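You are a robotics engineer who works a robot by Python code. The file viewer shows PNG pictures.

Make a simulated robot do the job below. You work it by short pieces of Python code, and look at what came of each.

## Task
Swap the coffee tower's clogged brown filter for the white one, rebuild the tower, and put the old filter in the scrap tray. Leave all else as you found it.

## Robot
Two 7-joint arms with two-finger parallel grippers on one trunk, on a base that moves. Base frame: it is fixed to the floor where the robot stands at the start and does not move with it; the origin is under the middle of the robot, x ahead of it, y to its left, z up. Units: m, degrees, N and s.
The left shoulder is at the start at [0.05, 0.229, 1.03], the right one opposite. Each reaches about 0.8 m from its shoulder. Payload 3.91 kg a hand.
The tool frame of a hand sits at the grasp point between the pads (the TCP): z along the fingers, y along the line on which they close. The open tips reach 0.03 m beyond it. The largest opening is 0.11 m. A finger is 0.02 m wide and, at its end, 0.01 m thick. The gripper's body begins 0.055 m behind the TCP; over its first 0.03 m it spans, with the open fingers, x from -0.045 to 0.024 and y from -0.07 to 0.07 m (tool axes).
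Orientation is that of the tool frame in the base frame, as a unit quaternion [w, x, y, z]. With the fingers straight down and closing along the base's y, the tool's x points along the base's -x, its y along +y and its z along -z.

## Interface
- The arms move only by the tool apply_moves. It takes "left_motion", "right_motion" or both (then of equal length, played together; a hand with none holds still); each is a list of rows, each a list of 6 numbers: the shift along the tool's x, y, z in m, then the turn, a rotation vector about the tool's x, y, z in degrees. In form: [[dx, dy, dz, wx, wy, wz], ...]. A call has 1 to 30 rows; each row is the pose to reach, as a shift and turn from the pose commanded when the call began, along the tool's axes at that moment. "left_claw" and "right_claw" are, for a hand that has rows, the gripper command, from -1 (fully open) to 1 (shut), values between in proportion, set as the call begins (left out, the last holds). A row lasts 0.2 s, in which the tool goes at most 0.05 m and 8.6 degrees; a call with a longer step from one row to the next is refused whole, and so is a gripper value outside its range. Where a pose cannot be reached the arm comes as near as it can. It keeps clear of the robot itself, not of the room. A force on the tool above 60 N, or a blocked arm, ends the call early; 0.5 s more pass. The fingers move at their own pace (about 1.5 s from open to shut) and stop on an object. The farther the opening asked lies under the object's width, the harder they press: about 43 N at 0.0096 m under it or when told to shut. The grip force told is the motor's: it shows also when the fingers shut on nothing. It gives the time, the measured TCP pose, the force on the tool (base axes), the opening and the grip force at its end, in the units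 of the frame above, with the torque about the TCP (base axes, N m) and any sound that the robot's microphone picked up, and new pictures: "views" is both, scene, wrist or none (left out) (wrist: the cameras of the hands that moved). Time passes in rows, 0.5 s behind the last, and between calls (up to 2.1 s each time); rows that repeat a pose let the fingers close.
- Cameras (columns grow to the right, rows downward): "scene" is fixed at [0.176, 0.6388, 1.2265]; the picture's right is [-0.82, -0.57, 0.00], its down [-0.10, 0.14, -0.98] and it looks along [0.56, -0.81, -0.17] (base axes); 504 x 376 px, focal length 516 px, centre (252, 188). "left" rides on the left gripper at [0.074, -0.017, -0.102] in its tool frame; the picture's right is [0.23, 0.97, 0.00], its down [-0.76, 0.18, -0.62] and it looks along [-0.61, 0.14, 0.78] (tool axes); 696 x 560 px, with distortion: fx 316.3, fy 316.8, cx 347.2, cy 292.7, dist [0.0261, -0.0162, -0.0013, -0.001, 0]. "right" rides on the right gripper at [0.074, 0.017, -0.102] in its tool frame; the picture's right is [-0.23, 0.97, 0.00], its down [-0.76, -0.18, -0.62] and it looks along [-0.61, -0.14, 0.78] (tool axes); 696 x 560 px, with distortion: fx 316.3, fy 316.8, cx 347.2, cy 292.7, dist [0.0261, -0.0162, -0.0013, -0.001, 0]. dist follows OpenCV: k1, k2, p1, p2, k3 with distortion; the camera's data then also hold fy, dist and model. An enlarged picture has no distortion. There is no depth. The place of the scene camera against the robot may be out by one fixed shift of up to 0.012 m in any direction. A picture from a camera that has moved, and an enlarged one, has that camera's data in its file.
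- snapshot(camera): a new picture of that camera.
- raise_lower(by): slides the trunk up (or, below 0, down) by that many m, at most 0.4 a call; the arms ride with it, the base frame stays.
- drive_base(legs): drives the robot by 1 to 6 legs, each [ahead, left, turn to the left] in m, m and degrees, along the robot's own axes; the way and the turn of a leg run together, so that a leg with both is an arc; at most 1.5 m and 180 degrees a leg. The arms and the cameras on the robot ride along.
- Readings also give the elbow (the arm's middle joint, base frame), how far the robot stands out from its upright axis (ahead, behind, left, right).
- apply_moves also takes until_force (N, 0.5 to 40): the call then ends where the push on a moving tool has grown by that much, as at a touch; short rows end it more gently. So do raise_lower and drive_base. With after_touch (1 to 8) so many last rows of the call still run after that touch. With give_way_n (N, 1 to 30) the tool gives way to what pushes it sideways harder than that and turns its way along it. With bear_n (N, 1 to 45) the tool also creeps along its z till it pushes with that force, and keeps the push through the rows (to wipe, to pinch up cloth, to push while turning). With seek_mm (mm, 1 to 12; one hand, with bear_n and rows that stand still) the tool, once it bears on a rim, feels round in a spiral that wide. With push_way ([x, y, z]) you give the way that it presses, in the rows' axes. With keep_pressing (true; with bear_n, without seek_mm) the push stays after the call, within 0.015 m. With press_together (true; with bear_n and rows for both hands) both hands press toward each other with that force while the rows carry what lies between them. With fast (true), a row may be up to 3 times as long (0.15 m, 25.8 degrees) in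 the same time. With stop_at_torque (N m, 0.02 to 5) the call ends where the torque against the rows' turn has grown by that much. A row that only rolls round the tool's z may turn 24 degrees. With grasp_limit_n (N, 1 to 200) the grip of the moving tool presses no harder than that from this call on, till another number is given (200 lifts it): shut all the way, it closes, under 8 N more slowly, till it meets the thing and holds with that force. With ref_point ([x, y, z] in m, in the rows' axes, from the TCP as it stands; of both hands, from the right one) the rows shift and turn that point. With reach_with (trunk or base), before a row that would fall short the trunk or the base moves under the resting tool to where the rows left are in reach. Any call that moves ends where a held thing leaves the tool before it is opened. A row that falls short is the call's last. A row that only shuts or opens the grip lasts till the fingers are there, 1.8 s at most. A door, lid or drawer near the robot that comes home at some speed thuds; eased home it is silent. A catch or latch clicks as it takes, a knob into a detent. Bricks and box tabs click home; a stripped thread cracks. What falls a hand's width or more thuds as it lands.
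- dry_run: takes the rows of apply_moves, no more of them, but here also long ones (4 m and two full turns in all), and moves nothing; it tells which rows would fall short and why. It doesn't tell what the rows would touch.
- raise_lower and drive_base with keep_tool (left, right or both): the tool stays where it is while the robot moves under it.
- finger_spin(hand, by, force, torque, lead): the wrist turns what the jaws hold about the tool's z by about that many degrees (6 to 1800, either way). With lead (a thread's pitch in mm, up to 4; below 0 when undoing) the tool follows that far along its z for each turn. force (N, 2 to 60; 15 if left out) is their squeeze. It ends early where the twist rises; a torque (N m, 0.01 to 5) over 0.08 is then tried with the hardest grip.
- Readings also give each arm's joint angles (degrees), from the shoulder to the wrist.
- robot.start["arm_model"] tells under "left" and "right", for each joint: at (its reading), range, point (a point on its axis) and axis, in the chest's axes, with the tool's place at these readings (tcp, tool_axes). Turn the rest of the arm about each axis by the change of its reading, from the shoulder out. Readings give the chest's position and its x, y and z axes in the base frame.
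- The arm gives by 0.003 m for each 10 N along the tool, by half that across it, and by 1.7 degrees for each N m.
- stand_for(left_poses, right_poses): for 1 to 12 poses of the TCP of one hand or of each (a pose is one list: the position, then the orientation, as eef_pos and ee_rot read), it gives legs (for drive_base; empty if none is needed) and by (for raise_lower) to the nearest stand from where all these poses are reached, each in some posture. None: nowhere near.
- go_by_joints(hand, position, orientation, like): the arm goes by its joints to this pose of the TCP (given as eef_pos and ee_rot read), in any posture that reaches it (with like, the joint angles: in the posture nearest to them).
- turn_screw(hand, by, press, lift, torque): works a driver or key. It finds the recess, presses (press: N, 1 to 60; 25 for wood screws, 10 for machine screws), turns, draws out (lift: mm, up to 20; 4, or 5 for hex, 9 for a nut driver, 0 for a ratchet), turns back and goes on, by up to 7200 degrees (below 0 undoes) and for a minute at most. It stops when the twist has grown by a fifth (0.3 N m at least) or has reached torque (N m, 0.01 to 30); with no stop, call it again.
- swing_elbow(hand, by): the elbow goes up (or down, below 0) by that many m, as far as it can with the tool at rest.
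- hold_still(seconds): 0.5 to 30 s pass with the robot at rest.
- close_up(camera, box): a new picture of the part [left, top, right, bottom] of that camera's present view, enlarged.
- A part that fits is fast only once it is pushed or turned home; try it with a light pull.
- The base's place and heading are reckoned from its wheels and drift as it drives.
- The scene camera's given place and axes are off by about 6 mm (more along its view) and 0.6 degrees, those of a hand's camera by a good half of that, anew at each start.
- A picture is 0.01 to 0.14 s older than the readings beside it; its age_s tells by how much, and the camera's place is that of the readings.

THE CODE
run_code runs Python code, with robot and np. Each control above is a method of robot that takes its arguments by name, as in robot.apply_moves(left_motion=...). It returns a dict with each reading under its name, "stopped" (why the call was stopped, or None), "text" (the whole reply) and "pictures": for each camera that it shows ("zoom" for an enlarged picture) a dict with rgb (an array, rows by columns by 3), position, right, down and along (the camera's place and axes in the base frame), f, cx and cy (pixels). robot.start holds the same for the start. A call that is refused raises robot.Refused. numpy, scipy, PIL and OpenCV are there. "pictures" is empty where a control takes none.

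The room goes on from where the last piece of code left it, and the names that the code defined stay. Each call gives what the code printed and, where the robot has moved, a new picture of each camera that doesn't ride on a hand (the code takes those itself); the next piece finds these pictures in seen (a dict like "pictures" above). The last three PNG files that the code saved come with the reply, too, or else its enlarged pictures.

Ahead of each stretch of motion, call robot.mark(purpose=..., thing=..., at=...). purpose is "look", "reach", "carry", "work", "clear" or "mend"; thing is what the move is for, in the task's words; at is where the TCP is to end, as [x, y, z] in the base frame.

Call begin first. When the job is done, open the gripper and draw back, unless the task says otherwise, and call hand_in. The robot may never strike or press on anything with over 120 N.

Request:
begin()

```text
The code runs in /workdir/runs/start0.
time: 0.0
left_eef_pos: [0.3991, 0.235, 1.2276]
left_ee_rot: [0.0, 0.0, 1.0, -0.001]
left_ft_force: [-0.3, -0.5, 0.1]
left_torque: [0.0, 0.01, 0.03]
left_gripper_width: 0.11
left_grip_force: 0.0
left_joint angles: [155.9, 31.1, -122.5, 70.7, 138.7, -115.2, 34.4]
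left_elbow: [0.1736, 0.3742, 1.2749]
right_eef_pos: [0.4019, -0.1116, 1.2467]
right_ee_rot: [-0.001, 0.001, 1.0, 0.0]
right_ft_force: [0.6, 0.9, -0.5]
right_torque: [-0.01, 0.0, -0.01]
right_gripper_width: 0.1101
right_grip_force: 0.2
right_joint angles: [151.4, 13.9, -115.4, 59.0, -35.3, 115.2, -135.9]
right_elbow: [0.2021, -0.2884, 1.2943]
trunk travel left (down, up): [-0.25, 0.253]
robot x, y, heading: [-0.0007, 0.0005, -0.0]
stands out: [0.45, 0.295, 0.448, 0.36]
chest position: [0.0005, 0.0006, 1.0296]
chest axes: [[1.0, 0.0, 0.0], [0.0, 1.0, 0.0], [0.0, 0.0, 1.0]]
at 0 s; pictures: scene
```

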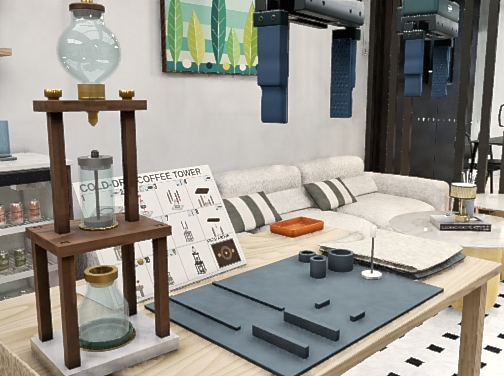

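```python
from PIL import Image
import cv2, json
print(robot.start.keys())
print(robot.start['arm_model'])
def save(p,name):
    Image.fromarray(np.asarray(p['rgb']).astype(np.uint8)).save(name)
def info(p):
    return {k:(np.round(v,4).tolist() if not isinstance(v,str) else v) for k,v in p.items() if k!='rgb'}
r=robot.snapshot(camera='left'); pl=r['pictures']['left']; save(pl,'l0.png'); print(info(pl))
r=robot.snapshot(camera='right'); pr=r['pictures']['right']; save(pr,'r0.png'); print(info(pr))
r=robot.close_up(camera='scene',box=[60,150,260,300]); z=r['pictures']['zoom']; save(z,'z0.png'); print(info(z), z['rgb'].shape)
print(info(robot.start['pictures']['scene']))
```

```text
dict_keys(['stopped', 'text', 'time', 'left_eef_pos', 'left_ee_rot', 'left_ft_force', 'left_torque', 'left_gripper_width', 'left_grip_force', 'left_joint angles', 'left_elbow', 'right_eef_pos', 'right_ee_rot', 'right_ft_force', 'right_torque', 'right_gripper_width', 'right_grip_force', 'right_joint angles', 'right_elbow', 'trunk travel left (down, up)', 'robot x, y, heading', 'stands out', 'chest position', 'chest axes', 'pictures', 'arm_model'])
{'left': {'at': [155.86, 31.08, -122.53, 70.69, 138.69, -115.17, 34.43], 'range': [[-66.0, 170.0], [-23.0, 147.0], [-147.0, 147.0], [2.0, 144.0], [-164.0, 164.0], [-115.0, 115.0], [-172.0, 172.0]], 'point': [[0.05, 0.1646, 0.0], [0.05, 0.229, 0.0], [0.0826, 0.277, 0.0727], [0.1719, 0.3746, 0.2458], [0.2458, 0.3401, 0.3003], [0.3982, 0.2359, 0.3871], [0.3982, 0.2358, 0.3321]], 'axis': [[0.0, -1.0, 0.0], [-0.9126, 0.0, 0.4089], [-0.3502, -0.5163, -0.7815], [0.6558, 0.4606, -0.5981], [-0.7469, 0.5107, -0.4258], [-0.5649, -0.8252, 0.0011], [0.0002, 0.0012, 1.0]], 'slides': [False, False, False, False, False, False, False], 'tcp': [0.3982, 0.2357, 0.1971],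 'tool_axes': [[-1.0, -0.0006, 0.0002], [-0.0006, 1.0, -0.0012], [-0.0002, -0.0012, -1.0]]}, 'right': {'at': [151.43, 13.88, -115.41, 59.03, -35.27, 115.16, -135.92], 'range': [[-66.0, 170.0], [-23.0, 147.0], [-147.0, 147.0], [2.0, 144.0], [-164.0, 164.0], [-115.0, 115.0], [-172.0, 172.0]], 'point': [[0.05, -0.1646, 0.0], [0.05, -0.229, 0.0], [0.0932, -0.2513, 0.0793], [0.2035, -0.2858, 0.264], [0.269, -0.2386, 0.3197], [0.4018, -0.1104, 0.4066], [0.4018, -0.1104, 0.3516]], 'axis': [[0.0, -1.0, 0.0], [0.8783, 0.0, -0.4782], [0.4642, -0.2398, 0.8526], [-0.7441, 0.4165, 0.5223], [0.6508, 0.6285, 0.426], [-0.6946, 0.7194, -0.0001], [0.0007, 0.0006, -1.0]], 'slides': [False, False, False, False, False, False, False], 'tcp': [0.4019, -0.1103, 0.2166], 'tool_axes': [[-1.0, 0.0014, -0.0007], [0.0014, 1.0, 0.0006], [0.0007, 0.0006, -1.0]]}}
{'position': [0.3264, 0.2189, 1.3281], 'right': [-0.2281, 0.9736, -0.0013], 'down': [0.7616, 0.1793, 0.6227], 'along': [0.6066, 0.1411, -0.7825], 'f': 316.3, 'cx': 347.2, 'cy': 292.7, 'fy': 316.8, 'dist': [0.0261, -0.0162, -0.0013, -0.001, 0.0], 'model': 'radial', 'age_s': 0.05}
{'position': [0.3265, -0.0935, 1.3498], 'right': [0.2298, 0.9732, 0.0013], 'down': [0.7598, -0.1802, 0.6247], 'along': [0.6083, -0.1425, -0.7809], 'f': 316.3, 'cx': 347.2, 'cy': 292.7, 'fy': 316.8, 'dist': [0.0261, -0.0162, -0.0013, -0.001, 0.0], 'model': 'radial', 'age_s': 0.047}
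{'position': [0.176, 0.6388, 1.2265], 'right': [-0.8214, -0.5704, 0.0], 'down': [-0.0993, 0.143, -0.9847], 'along': [0.5617, -0.8088, -0.1741], 'f': 1294.8, 'cx': 482.6, 'cy': 95.3, 'age_s': 0.095} (376, 504, 3)
{'position': [0.176, 0.6388, 1.2265], 'right': [-0.8214, -0.5704, 0.0], 'down': [-0.0993, 0.143, -0.9847], 'along': [0.5617, -0.8088, -0.1741], 'f': 516.5, 'cx': 252.0, 'cy': 188.0, 'age_s': 0.095}
at 0 s; pictures: l0.png, r0.png, z0.png
```

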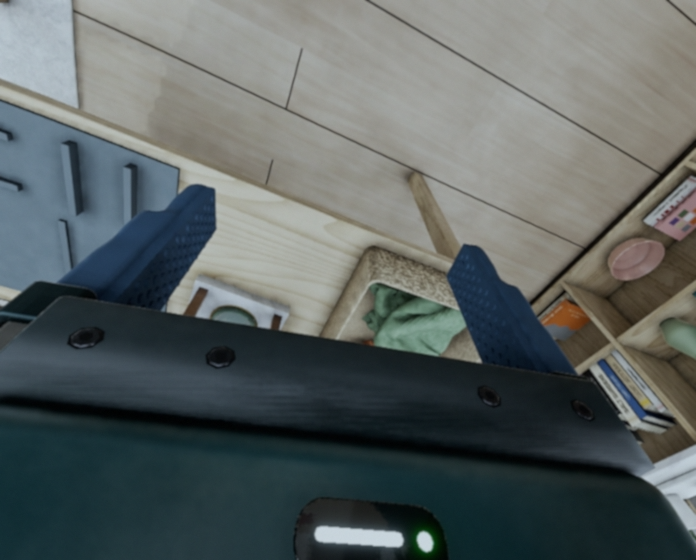

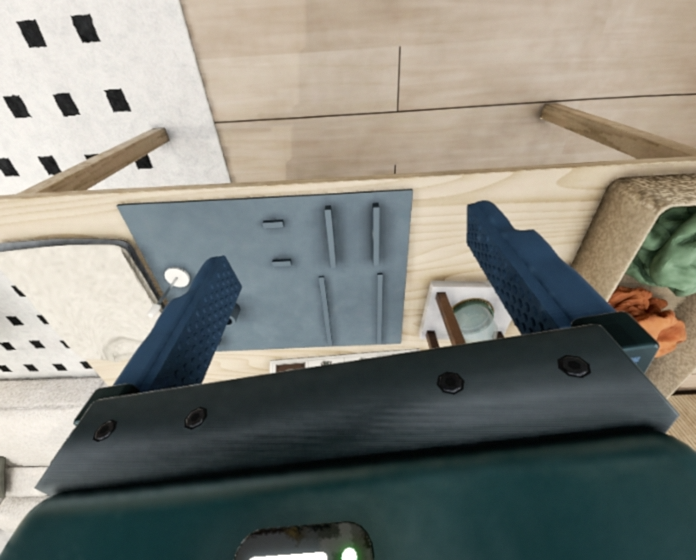

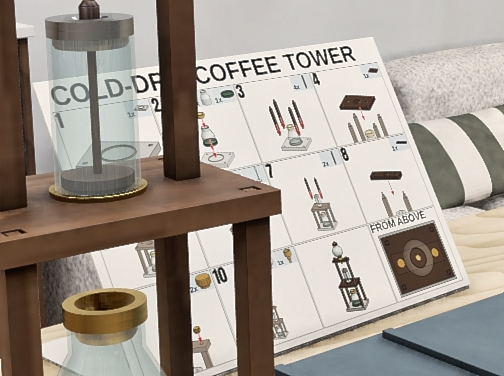

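```python
def cu(cam,box,name,sc=2):
    r=robot.close_up(camera=cam,box=box); z=r['pictures']['zoom']
    im=Image.fromarray(np.asarray(z['rgb']).astype(np.uint8))
    if sc!=1: im=im.resize((im.width*sc,im.height*sc),Image.LANCZOS)
    im.save(name); return z
z1=cu('scene',[130,160,230,235],'z1.png')
z2=cu('scene',[140,215,250,297],'z2.png')
z3=cu('scene',[15,0,175,130],'z3.png')
```

```text
at 0 s; pictures: z1.png, z2.png, z3.png
```

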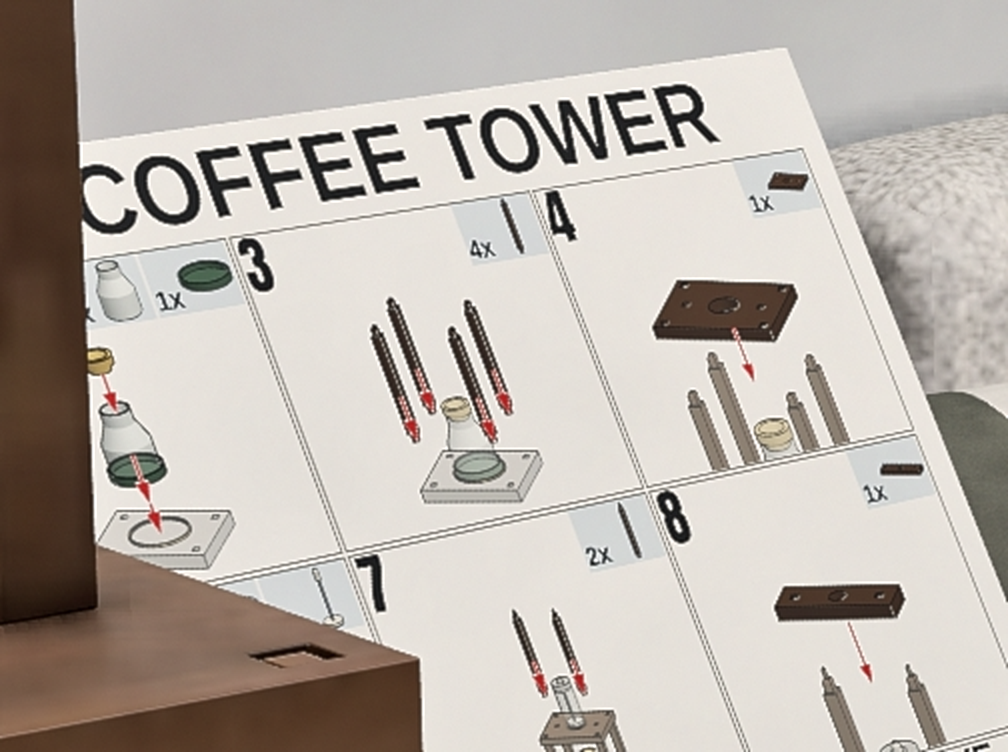

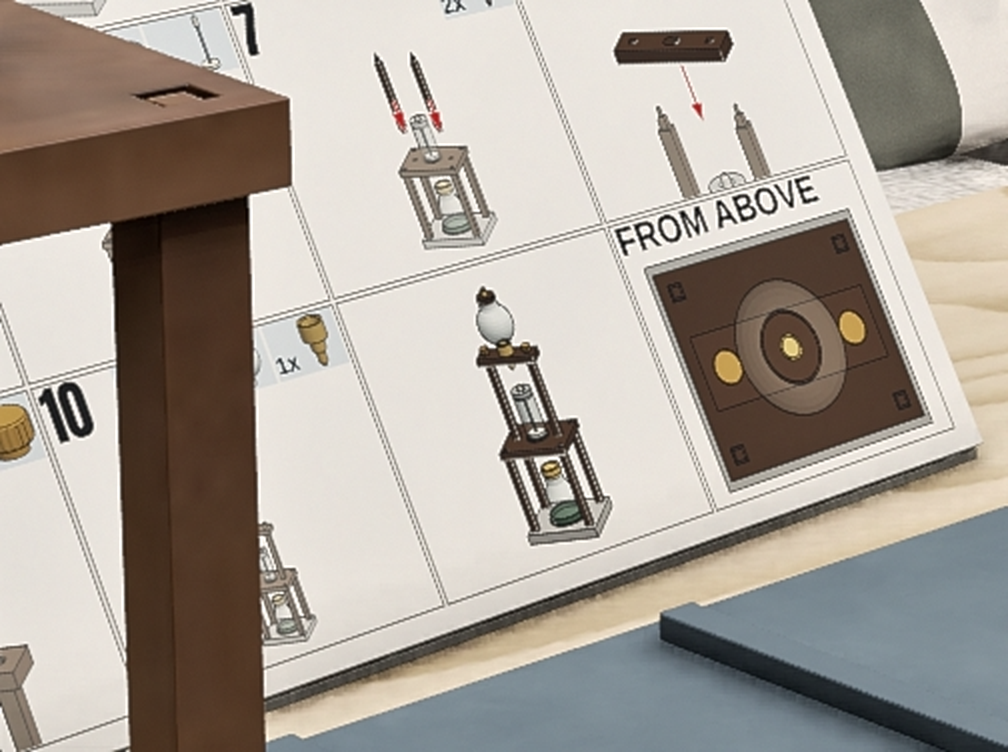

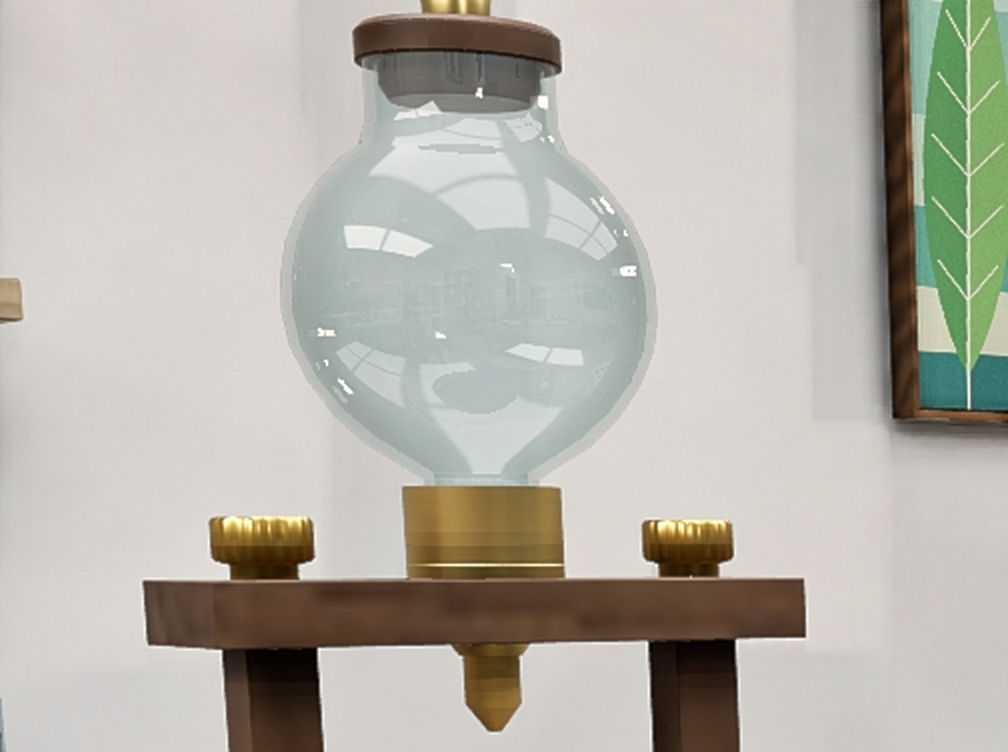

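```python
z4=cu('scene',[15,135,185,262],'z4.png')
z5=cu('scene',[280,210,400,300],'z5.png')
z6=cu('scene',[15,240,195,376],'z6.png')
```

```text
at 0 s; pictures: z4.png, z5.png, z6.png
```

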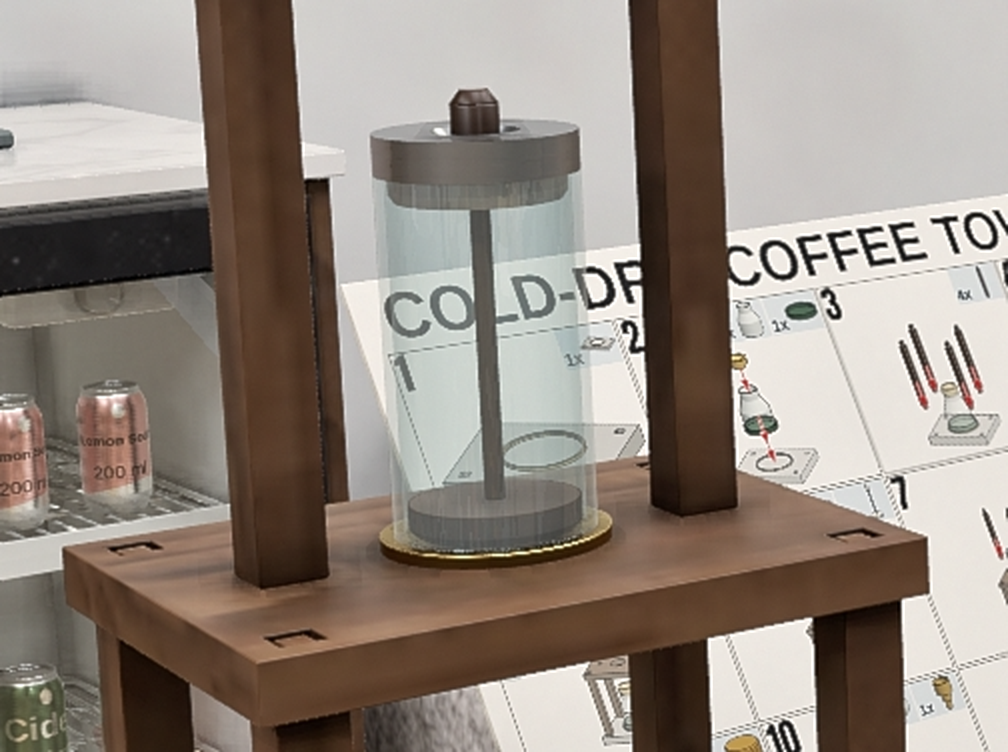

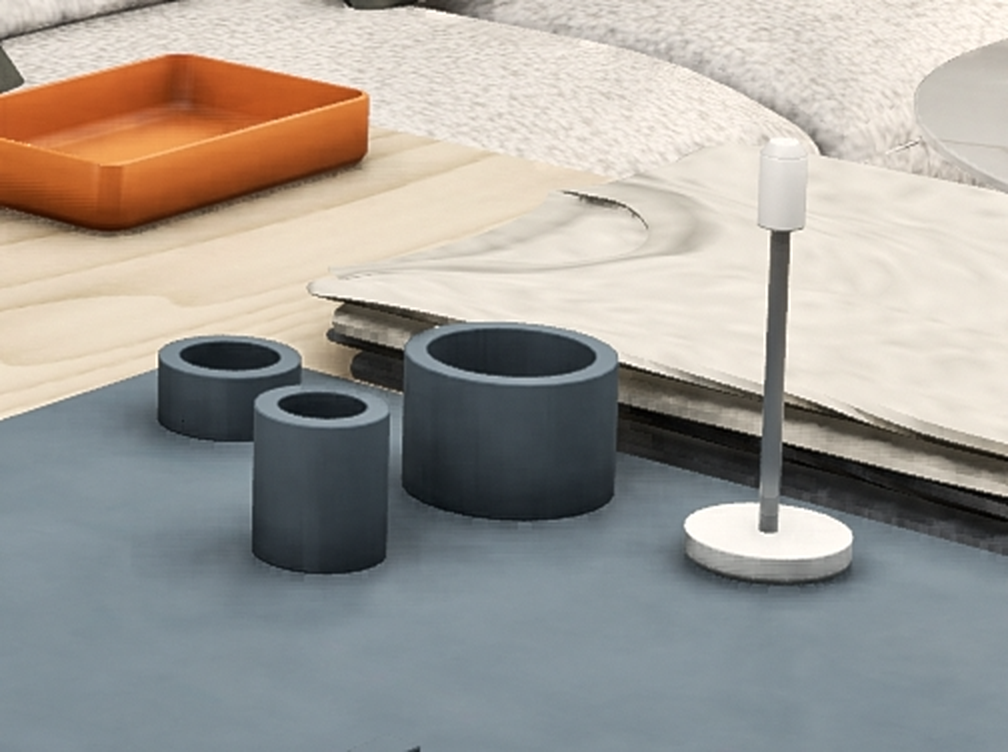

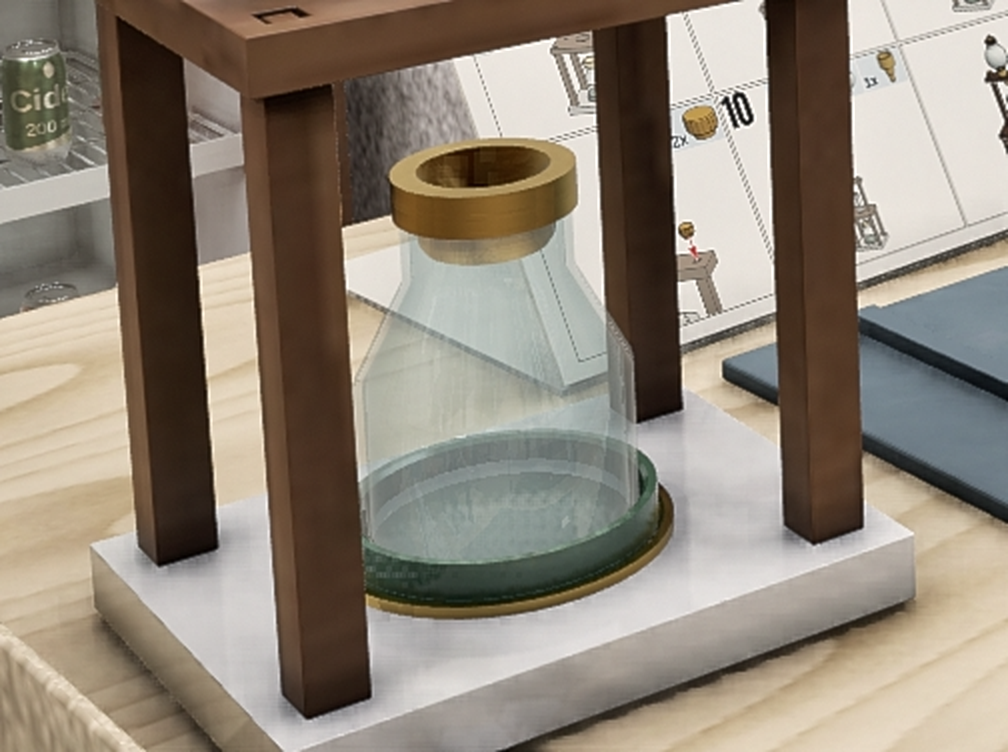

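```python
from scipy.spatial.transform import Rotation as Rot
def ray(p,u,v):
    f=p['f']; fy=p.get('fy',f)
    if p.get('dist') is not None and np.any(np.asarray(p['dist'])!=0):
        K=np.array([[f,0,p['cx']],[0,fy,p['cy']],[0,0,1.]])
        x,y=cv2.undistortPoints(np.array([[[u,v]]],float),K,np.array(p['dist'],float))[0,0]
    else:
        x,y=(u-p['cx'])/f,(v-p['cy'])/fy
    d=x*np.array(p['right'])+y*np.array(p['down'])+np.array(p['along'])
    return np.array(p['position'],float),d/np.linalg.norm(d)
def proj(p,X):
    X=np.asarray(X,float)-np.array(p['position'])
    a=X@np.array(p['along']); x=X@np.array(p['right'])/a; y=X@np.array(p['down'])/a
    f=p['f']; fy=p.get('fy',f)
    if p.get('dist') is not None:
        k1,k2,p1,p2,k3=p['dist']; r2=x*x+y*y; s=1+k1*r2+k2*r2*r2+k3*r2**3
        x,y=x*s+2*p1*x*y+p2*(r2+2*x*x), y*s+p1*(r2+2*y*y)+2*p2*x*y
    return np.array([f*x+p['cx'],fy*y+p['cy']]).T
def tri(*rays):
    A=np.zeros((3,3));b=np.zeros(3)
    for o,d in rays:
        M=np.eye(3)-np.outer(d,d);A+=M;b+=M@o
    X=np.linalg.solve(A,b)
    return X,[float(np.linalg.norm(np.cross(X-o,d))) for o,d in rays]
def onz(r,z):
    o,d=r; return o+d*(z-o[2])/d[2]
def zr(z,u,v,sc=2):  # pixel in the upscaled saved zoom
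    return ray(z,(u+0.5)/sc-0.5,(v+0.5)/sc-0.5)
S0=robot.start['pictures']['scene']
zr1=cu('right',[100,170,300,360],'zr1.png',1)
zr2=cu('right',[290,170,530,380],'zr2.png',1)
zl1=cu('left',[130,230,330,370],'zl1.png',1)
print(zr1['rgb'].shape,info(zr1))
print(tri(ray(S0,371.5,273),ray(pr,176,277)))
print(tri(ray(S0,443,289),ray(pr,118,205)))
print(tri(ray(S0,145,305),ray(pr,402,343)))
```

```text
(562, 696, 3) {'position': [0.3265, -0.0935, 1.3498], 'right': [0.2298, 0.9732, 0.0013], 'down': [0.7598, -0.1802, 0.6247], 'along': [0.6083, -0.1425, -0.7809], 'f': 940.6, 'cx': 780.9, 'cy': 362.2, 'age_s': 0.047}
(array([ 0.63367045, -0.54329582,  0.79322894]), [0.00024130199518174498, 0.00024130199518147867])
(array([ 0.46662749, -0.56498801,  0.78145277]), [0.0010756955529851904, 0.001075695552985169])
(array([ 0.96668001, -0.09545248,  0.78310246]), [0.0006609313013721845, 0.0006609313013721923])
at 0 s; pictures: zr1.png, zr2.png, zl1.png
```

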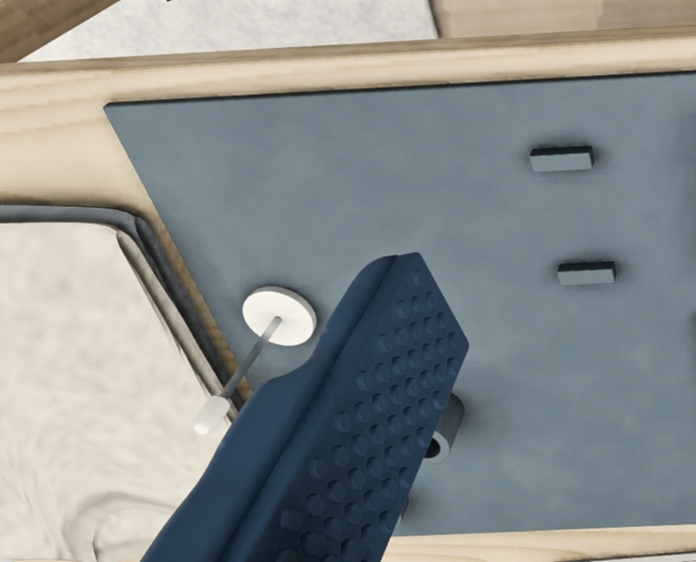

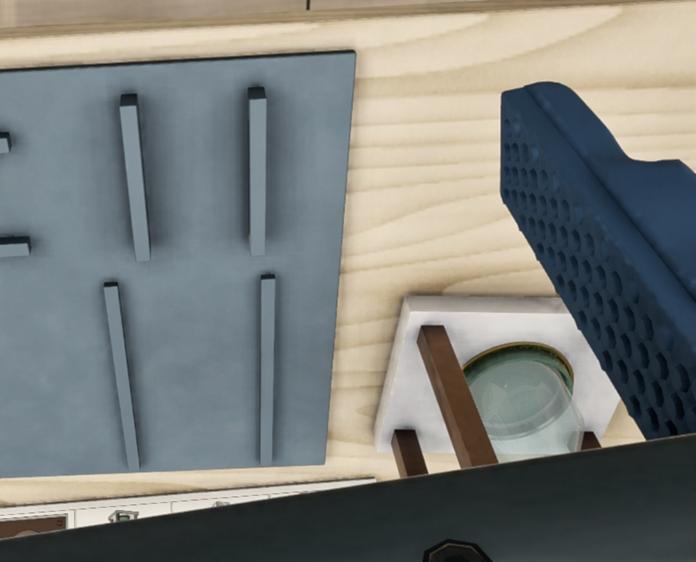

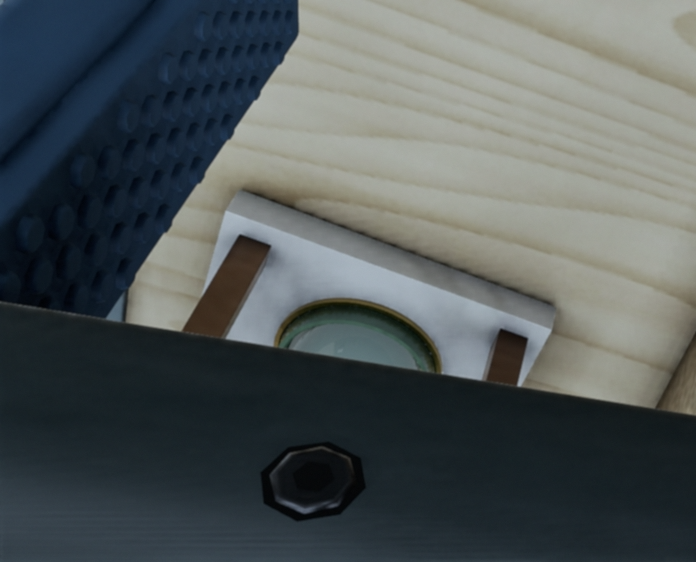

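```python
np.set_printoptions(precision=4,suppress=True)
A=tri(zr(z6,913,535),zr(zl1,227,211,1),zr(zr2,409,310,1)); print('xmin ymin',A)
B=tri(zr(z6,688,390),zr(zr2,374,447,1)); print('xmax ymin',B)
zt=A[0][2]
print('xmax ymax',onz(zr(z6,91,546),zt))
print('xmin ymax',onz(zr(zl1,551,328,1),zt), onz(zr(z6,292,750),zt))
print('bottom', tri(zr(z6,915,597),zr(zl1,241,191,1),zr(zr2,404,296,1)))
# holders on the mat
zm=0.782
for n,(u,v) in dict(small=(228,425),tall=(319,551),big=(508,490),filt=(768,556)).items():
    print(n,onz(zr(z5,u,v),zm))
for n,(u,v) in dict(t1=(120,228),t2=(368,158)).items():
    print(n,onz(zr(z5,u,v),0.778))
for n,(u,v) in dict(r1a=(128,100),r1b=(142,258),r2a=(257,92),r2b=(257,252),r3a=(110,286),r3b=(134,468),r4a=(268,278),r4b=(266,463)).items():
    print(n,onz(zr(zr2,u,v,1),0.80))
for n,(u,v) in dict(s1a=(531,162),s1b=(591,158),s2a=(558,277),s2b=(614,273)).items():
    print(n,onz(zr(zr1,u,v,1),0.79))
z7=cu('scene',[190,260,390,376],'z7.png')
z8=cu('scene',[250,195,470,300],'z8.png')
```

```text
xmin ymin (array([ 0.784 , -0.0042,  0.7944]), [0.0034171033038678782, 0.005474555277562623, 0.003178075485156634])
xmax ymin (array([ 0.9403, -0.0505,  0.7943]), [0.0008848116393029114, 0.000884811639303102])
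xmax ymax [1.0054 0.1497 0.7944]
xmin ymax [0.8293 0.1997 0.7944] [0.8429 0.1901 0.7944]
bottom (array([ 0.7846, -0.0041,  0.7728]), [0.003018977719881765, 0.005809345315796424, 0.0034184991454319427])
small [ 0.8301 -0.5677  0.782 ]
tall [ 0.7487 -0.4764  0.782 ]
big [ 0.7262 -0.5604  0.782 ]
filt [ 0.6358 -0.5494  0.782 ]
t1 [ 0.9886 -0.7698  0.778 ]
t2 [ 0.959  -0.9215  0.778 ]
r1a [ 0.5532 -0.1827  0.8   ]
r1b [ 0.6806 -0.2067  0.8   ]
r2a [ 0.5678 -0.0962  0.8   ]
r2b [ 0.6957 -0.1188  0.8   ]
r3a [ 0.7006 -0.2384  0.8   ]
r3b [ 0.9115 -0.276   0.8   ]
r4a [ 0.7219 -0.1147  0.8   ]
r4b [ 0.9336 -0.1523  0.8   ]
s1a [ 0.5626 -0.3156  0.79  ]
s1b [ 0.5689 -0.2766  0.79  ]
s2a [ 0.6506 -0.3319  0.79  ]
s2b [ 0.6565 -0.2921  0.79  ]
at 0 s; pictures: z7.png, z8.png
```

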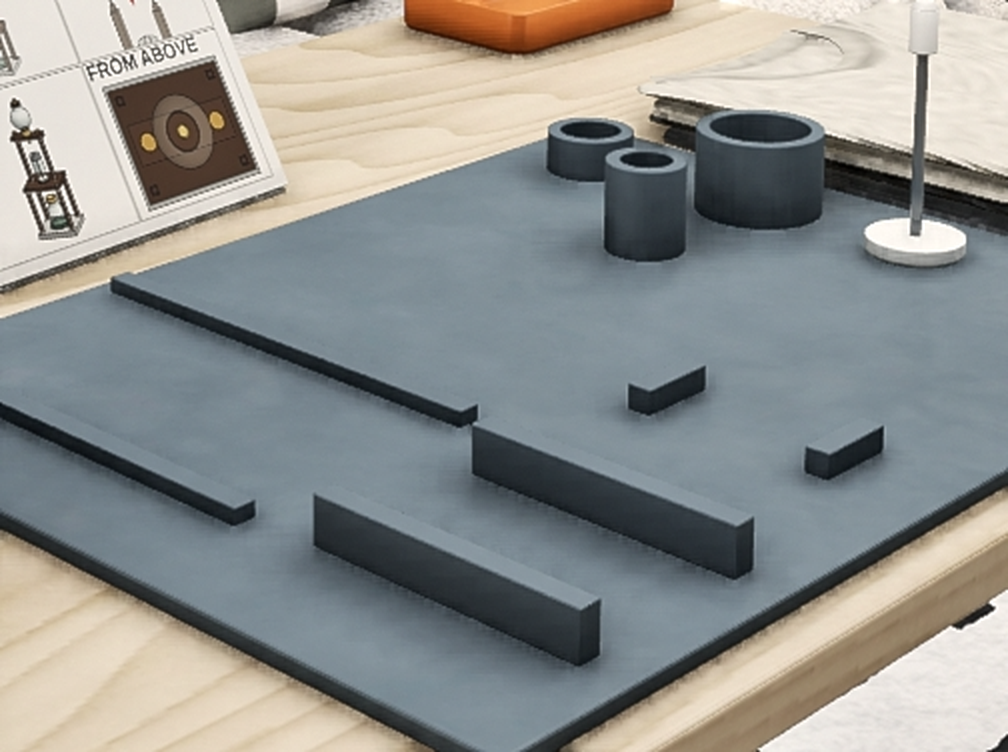

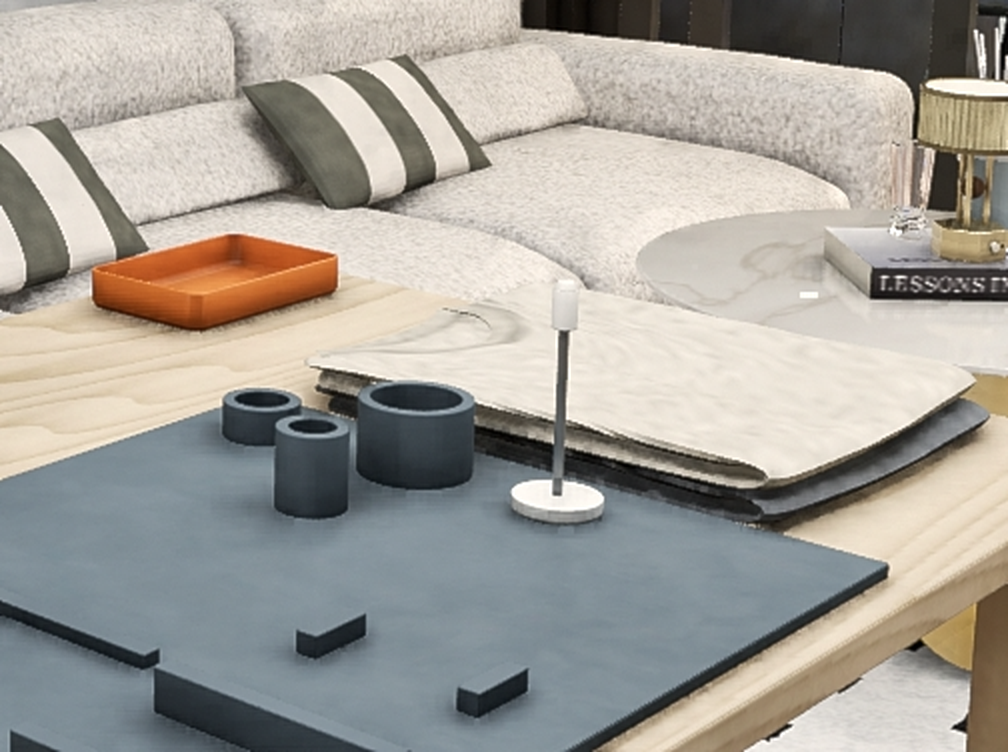

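```python
C=np.array([0.891,0.072])
def onaxis(r,c=None):
    c=C if c is None else c
    o,d=r; n=(c-o[:2]); n=n/np.linalg.norm(n)
    t=((c-o[:2])@n)/(d[:2]@n); P=o+t*d
    lat=(P[:2]-c)@np.array([n[1],-n[0]])
    return round(float(lat),4),round(float(P[2]),4)
for n,(z,u,v) in dict(lidtopL=(z3,353,35),lidtopR=(z3,561,45),lidbot=(z3,457,62),knobL=(z3,421,5),knobR=(z3,490,5),neckL=(z3,362,100),neckR=(z3,556,100),globeL=(z3,281,290),globeR=(z3,657,305),
   colTL=(z3,402,487),colTR=(z3,560,488),colB=(z3,485,577),barbot=(z3,490,640),v1L=(z3,452,645),v1R=(z3,531,645),v2L=(z3,464,670),v2R=(z3,521,670),tip=(z3,495,731),
   nut1L=(z3,209,535),nut1R=(z3,314,535),nut1T=(z3,260,516),nut1B=(z3,260,563),nut2L=(z3,642,535),nut2R=(z3,734,535),
   ktop=(z4,473,90),kL=(z4,449,115),kR=(z4,499,115),lidL=(z4,371,135),lidR=(z4,579,130),lidLb=(z4,372,175),plugL=(z4,388,198),plugR=(z4,568,192),discL=(z4,408,503),discR=(z4,581,495),discLb=(z4,408,533),ringL=(z4,380,542),ringR=(z4,612,528),chL=(z4,392,500),chR=(z4,598,490),
   ).items():
    print(n,onaxis(zr(z,u,v)))
Cf=np.array([0.635,-0.547])
for n,(u,v) in dict(top=(783,139),kL=(759,180),kR=(807,180),kb=(781,229),sL=(765,360),sR=(784,360),dL=(685,526),dR=(853,533),dLb=(686,553)).items():
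    print('filter',n,onaxis(zr(z5,u,v),Cf))
for nm,c,pts in [('small',[0.8301,-0.5677],[(159,356),(301,356),(180,356),(281,356),(158,418)]),('tall',[0.7487,-0.4764],[(254,405),(389,408),(278,405),(367,405),(252,548)]),('big',[0.7262,-0.5604],[(405,350),(618,357),(428,352),(595,355),(402,483)])]:
    print(nm,[onaxis(zr(z5,u,v),np.array(c)) for u,v in pts])
z9=cu('scene',[40,0,125,63],'z9.png')
z10=cu('scene',[55,140,140,203],'z10.png')
z11=cu('scene',[25,70,110,133],'z11.png')
```

```text
lidtopL (-0.0305, 1.3694)
lidtopR (0.0249, 1.3694)
lidbot (-0.0033, 1.3635)
knobL (-0.0121, 1.3783)
knobR (0.0063, 1.3792)
neckL (-0.0291, 1.3522)
neckR (0.0229, 1.3544)
globeL (-0.0534, 1.3005)
globeR (0.0482, 1.2988)
colTL (-0.0245, 1.2469)
colTR (0.0188, 1.2469)
colB (-0.0032, 1.2216)
barbot (-0.0027, 1.2037)
v1L (-0.0133, 1.2023)
v1R (0.0086, 1.2022)
v2L (-0.0104, 1.1952)
v2R (0.0054, 1.195)
tip (-0.0027, 1.1775)
nut1L (-0.0765, 1.2333)
nut1R (-0.0488, 1.2334)
nut1T (-0.0628, 1.2386)
nut1B (-0.0636, 1.2256)
nut2L (0.0412, 1.2336)
nut2R (0.0674, 1.2337)
ktop (-0.0026, 1.1374)
kL (-0.0095, 1.1304)
kR (0.0042, 1.13)
lidL (-0.031, 1.1254)
lidR (0.0261, 1.1249)
lidLb (-0.0313, 1.114)
plugL (-0.0274, 1.1072)
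plugR (0.0222, 1.107)
discL (-0.0268, 1.0178)
discR (0.0218, 1.0168)
discLb (-0.0273, 1.0088)
ringL (-0.0351, 1.0067)
ringR (0.0302, 1.0062)
chL (-0.0311, 1.019)
chR (0.0267, 1.018)
filter top (-0.0007, 0.9115)
filter kL (-0.0071, 0.8987)
filter kR (0.0067, 0.8995)
filter kb (-0.0001, 0.8842)
filter sL (-0.0032, 0.8437)
filter sR (0.0023, 0.8441)
filter dL (-0.0246, 0.7903)
filter dR (0.0244, 0.7921)
filter dLb (-0.024, 0.7818)
small [(-0.023, 0.8048), (0.0234, 0.8064), (-0.0161, 0.805), (0.0169, 0.8061), (-0.023, 0.7836)]
tall [(-0.0204, 0.8269), (0.0197, 0.8277), (-0.0132, 0.8272), (0.0132, 0.8284), (-0.0201, 0.782)]
big [(-0.0331, 0.8259), (0.0325, 0.8272), (-0.026, 0.8256), (0.0254, 0.8274), (-0.033, 0.7823)]
at 0 s; pictures: z9.png, z10.png, z11.png
```

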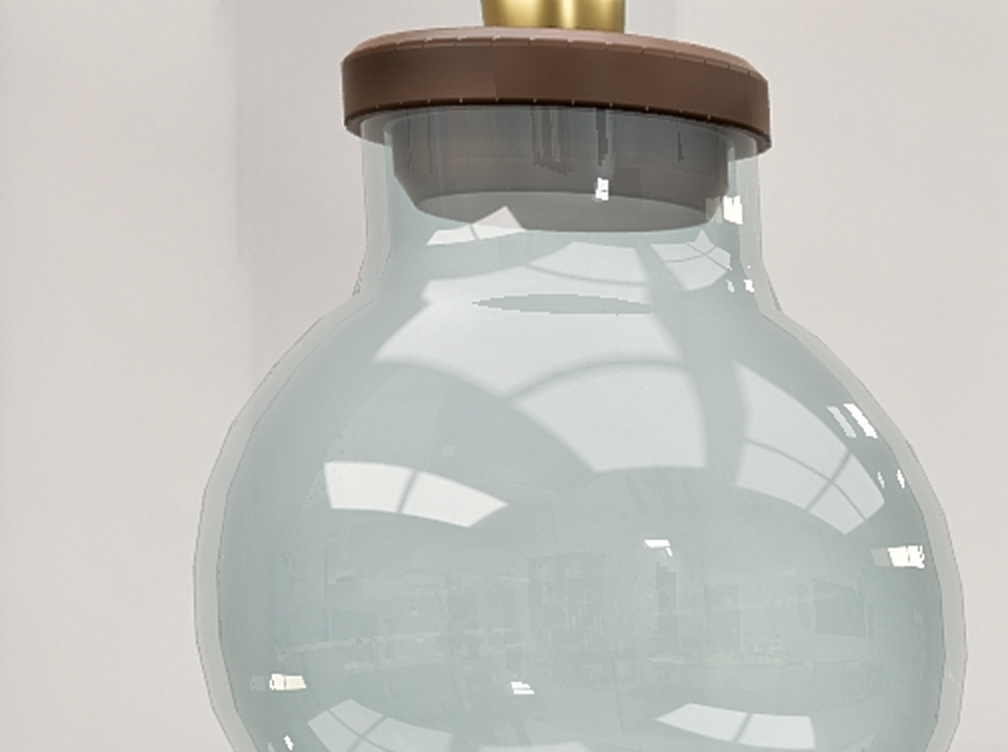

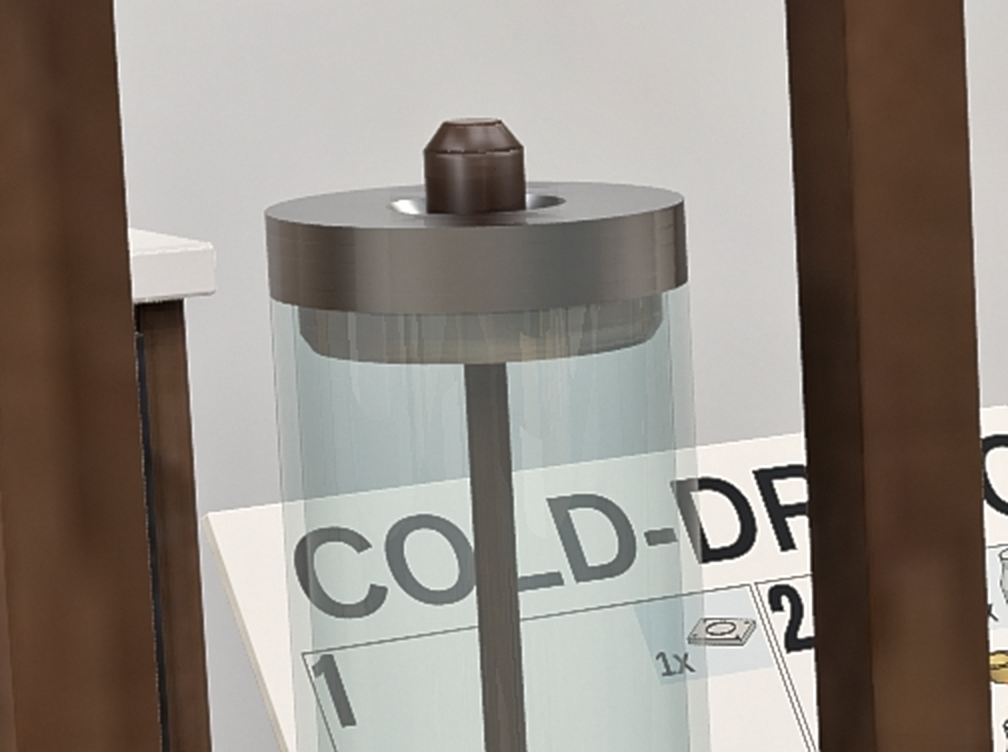

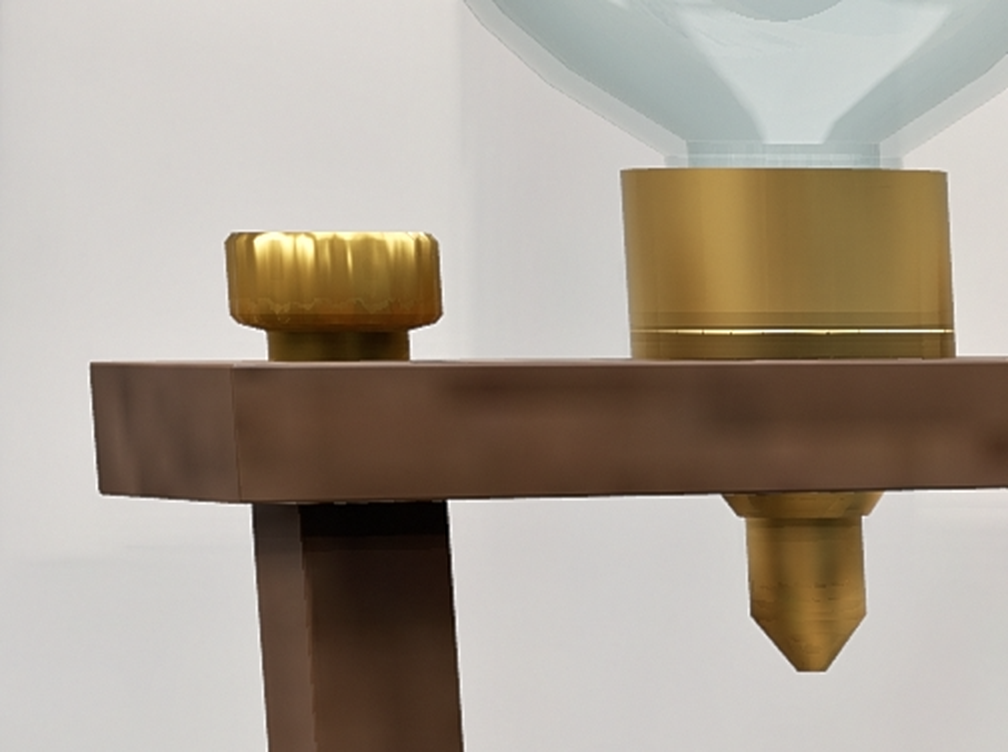

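```python
zt=0.776
for n,(p,u,v) in dict(e1=(pr,20,195),e2=(pr,230,182),e3=(pr,400,173),e4=(pr,690,157),e5=(pl,10,84),e6=(pl,250,192),e7=(pl,370,235)).items():
    print(n,onz(ray(p,u,v),zt))
print('legs',onz(ray(pr,163,135),0),onz(ray(pr,545,110),0),onz(ray(pl,415,177),0))
for n,(u,v) in dict(c=(503,261),f1=(337,228),f2=(245,233),f3=(350,376)).items(): print(n,onz(ray(S0,u,v),zt))
for n,(u,v) in dict(a=(93,305),b=(193,330),c=(338,290)).items(): print('tray',n,onz(zr(z8,u,v),zt))
for n,(u,v) in dict(a=(93,268),b=(193,296),c=(338,255),d=(237,235)).items(): print('trayrim',n,onz(zr(z8,u,v),zt+0.028))
print('basket',[onz(ray(pr,u,v),0.88) for u,v in [(612,180),(578,262),(696,176)]],[onz(ray(pl,u,v),0.88) for u,v in [(368,248),(325,332)]])
print(tri(ray(pr,615,182),ray(pl,370,250)))
AM=robot.start['arm_model']
def fk(side,q,full=False):
    m=AM[side]; R=np.eye(3); t=np.zeros(3); pts=[];axs=[]
    for i in range(7):
        p=np.array(m['point'][i]); a=np.array(m['axis'][i]); a=a/np.linalg.norm(a)
        pts.append(R@p+t); axs.append(R@a)
        Ri=Rot.from_rotvec(a*np.radians(q[i]-m['at'][i])).as_matrix()
        t=R@(p-Ri@p)+t; R=R@Ri
    P=R@np.array(m['tcp'])+t; Rt=R@np.array(m['tool_axes']).T
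    return (P,Rt,np.array(pts),np.array(axs)) if full else (P,Rt)
print(fk('left',[0,0,0,0,0,0,0],True)); print(fk('right',[0,0,0,0,0,0,0],True))
```

```text
e1 [ 0.411  -0.7324  0.776 ]
e2 [ 0.4763 -0.3452  0.776 ]
e3 [ 0.5304 -0.0443  0.776 ]
e4 [0.6197 0.4475 0.776 ]
e5 [ 0.4894 -0.2491  0.776 ]
e6 [0.5722 0.0989 0.776 ]
e7 [0.6048 0.329  0.776 ]
legs [ 0.4543 -0.8542  0.    ] [0.7041 0.5755 0.    ] [0.6965 0.5925 0.    ]
c [ 0.3895 -0.8938  0.776 ]
f1 [ 0.9297 -0.9655  0.776 ]
f2 [ 1.154  -0.7282  0.776 ]
f3 [ 0.4888 -0.093   0.776 ]
tray a [ 1.0924 -0.7886  0.776 ]
tray b [ 0.9968 -0.7711  0.776 ]
tray c [ 0.9639 -0.9314  0.776 ]
trayrim a [ 1.0927 -0.7888  0.804 ]
trayrim b [ 0.991  -0.7606  0.804 ]
trayrim c [ 0.963 -0.928  0.804]
trayrim d [ 1.058  -0.9423  0.804 ]
basket [array([0.5767, 0.249 , 0.88  ]), array([0.7194, 0.2308, 0.88  ]), array([0.5986, 0.3695, 0.88  ])] [array([0.5757, 0.3115, 0.88  ]), array([0.7821, 0.2793, 0.88  ])]
(array([0.6446, 0.341 , 0.7626]), [6.377795818217852e-05, 6.377795818196956e-05])
(array([ 0.0499,  0.2292, -0.8   ]), array([[-1.    ,  0.0001,  0.    ],
       [ 0.0001,  1.    ,  0.0002],
       [-0.    ,  0.0002, -1.    ]]), array([[ 0.05  ,  0.1646,  0.    ],
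       [ 0.05  ,  0.229 ,  0.    ],
       [ 0.05  ,  0.229 , -0.093 ],
       [ 0.0699,  0.229 , -0.31  ],
       [ 0.0499,  0.2291, -0.406 ],
       [ 0.0498,  0.2291, -0.61  ],
       [ 0.0499,  0.2291, -0.665 ]]), array([[ 0.    , -1.    ,  0.    ],
       [ 1.    ,  0.    ,  0.0001],
       [-0.    , -0.0001,  1.    ],
       [-0.0001, -1.    , -0.0001],
       [-0.0001, -0.0002,  1.    ],
       [-0.    , -1.    , -0.0002],
       [-0.    , -0.0002,  1.    ]]))
(array([ 0.05  , -0.2289, -0.8   ]), array([[-1.    , -0.    ,  0.0001],
       [-0.    ,  1.    ,  0.0001],
       [-0.0001,  0.0001, -1.    ]]), array([[ 0.05  , -0.1646,  0.    ],
       [ 0.05  , -0.229 ,  0.    ],
       [ 0.05  , -0.229 , -0.093 ],
       [ 0.07  , -0.229 , -0.31  ],
       [ 0.05  , -0.229 , -0.406 ],
       [ 0.05  , -0.2289, -0.61  ],
       [ 0.05  , -0.2289, -0.665 ]]), array([[ 0.    , -1.    ,  0.    ],
       [-1.    ,  0.    , -0.0001],
       [ 0.0001,  0.0001, -1.    ],
       [-0.0001, -1.    , -0.0001],
       [ 0.    ,  0.0001, -1.    ],
       [-0.0001, -1.    , -0.0002],
       [ 0.0001,  0.0001, -1.    ]]))
at 0 s; pictures: none, as the robot has not moved
```

```python
print('hidden below shelf down to',onaxis(zr(z6,470,58)))
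robot.mark(purpose='reach',thing='coffee tower',at=[0.63,0.0,1.23])
r=robot.drive_base(legs=[[0.21,-0.135,-10]])
print(r['text'])
pl=robot.snapshot(camera='left')['pictures']['left']; save(pl,'l1.png')
pr1=robot.snapshot(camera='right')['pictures']['right']; save(pr1,'r1.png')
print(info(r['pictures']['scene']))
```

```text
hidden below shelf down to (-0.0047, 0.9613)
time: 2.1
left_eef_pos: [0.6277, 0.0113, 1.2275]
left_ee_rot: [0.0, 0.087, 0.996, -0.001]
left_ft_force: [-0.6, -0.5, -0.6]
left_torque: [0.02, 0.01, 0.01]
left_gripper_width: 0.11
left_grip_force: 0.0
left_joint angles: [155.9, 31.1, -122.5, 70.7, 138.7, -115.2, 34.4]
left_elbow: [0.4284, 0.1875, 1.2765]
right_eef_pos: [0.5719, -0.3296, 1.2461]
right_ee_rot: [0.0, 0.087, 0.996, 0.0]
right_ft_force: [0.1, 0.3, 0.8]
right_torque: [-0.02, 0.01, 0.01]
right_gripper_width: 0.1101
right_grip_force: 0.1
right_joint angles: [151.4, 13.9, -115.4, 59.0, -35.3, 115.2, -135.9]
right_elbow: [0.3478, -0.4681, 1.2895]
trunk travel left (down, up): [-0.25, 0.253]
robot x, y, heading: [0.1951, -0.149, -9.9]
stands out: [0.45, 0.295, 0.448, 0.36]
chest position: [0.1953, -0.1519, 1.0299]
chest axes: [[0.9848, -0.1739, -0.0001], [0.1739, 0.9848, 0.0001], [0.0001, -0.0002, 1.0]]
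{'position': [0.176, 0.6388, 1.2265], 'right': [-0.8214, -0.5704, 0.0], 'down': [-0.0993, 0.143, -0.9847], 'along': [0.5617, -0.8088, -0.1741], 'f': 516.5, 'cx': 252.0, 'cy': 188.0, 'age_s': 0.083}
at 2 s; pictures: scene, l1.png, r1.png
```

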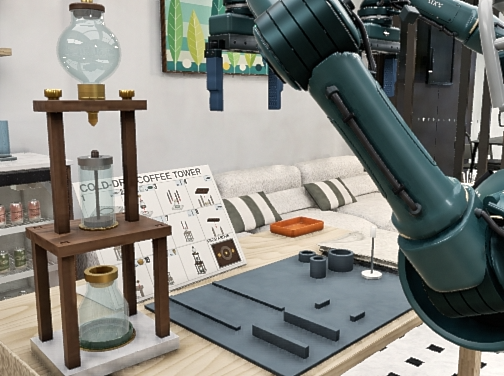

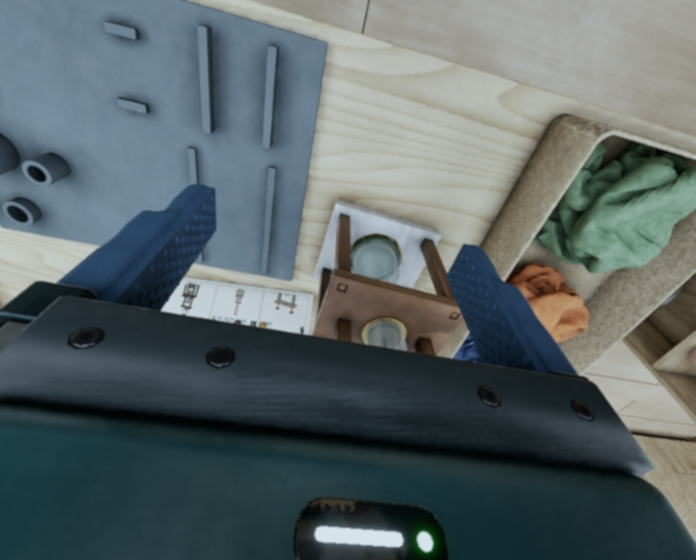

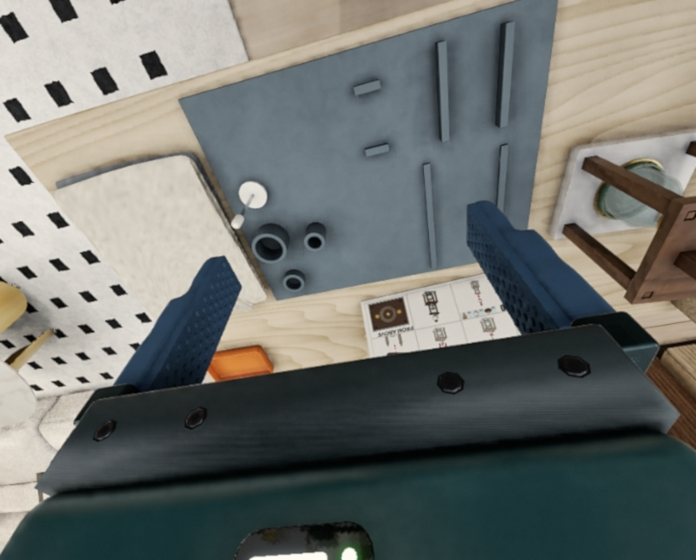

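```python
def cur(cam,box,name):
    r=robot.close_up(camera=cam,box=box); z=r['pictures']['zoom']
    Image.fromarray(np.asarray(z['rgb']).astype(np.uint8)).rotate(180).save(name); return z
a1=cur('right',[400,260,530,360],'a1.png')
a2=cu('left',[300,190,480,360],'a2.png',1)
a3=cu('right',[215,170,345,300],'a3.png',1)
print(info(a2),a2['rgb'].shape,info(a3),a3['rgb'].shape)
```

```text
{'position': [0.5526, 0.0073, 1.3285], 'right': [-0.0554, 0.9985, -0.0021], 'down': [0.7813, 0.0447, 0.6226], 'along': [0.6217, 0.0329, -0.7826], 'f': 1049.4, 'cx': 206.5, 'cy': 338.9, 'age_s': 0.038} (562, 696, 3) {'position': [0.5018, -0.301, 1.3494], 'right': [0.3932, 0.9195, 0.0011], 'down': [0.7184, -0.308, 0.6238], 'along': [0.574, -0.2445, -0.7815], 'f': 1375.4, 'cx': 638.4, 'cy': 530.0, 'age_s': 0.035} (562, 696, 3)
at 2 s; pictures: a1.png, a2.png, a3.png
```

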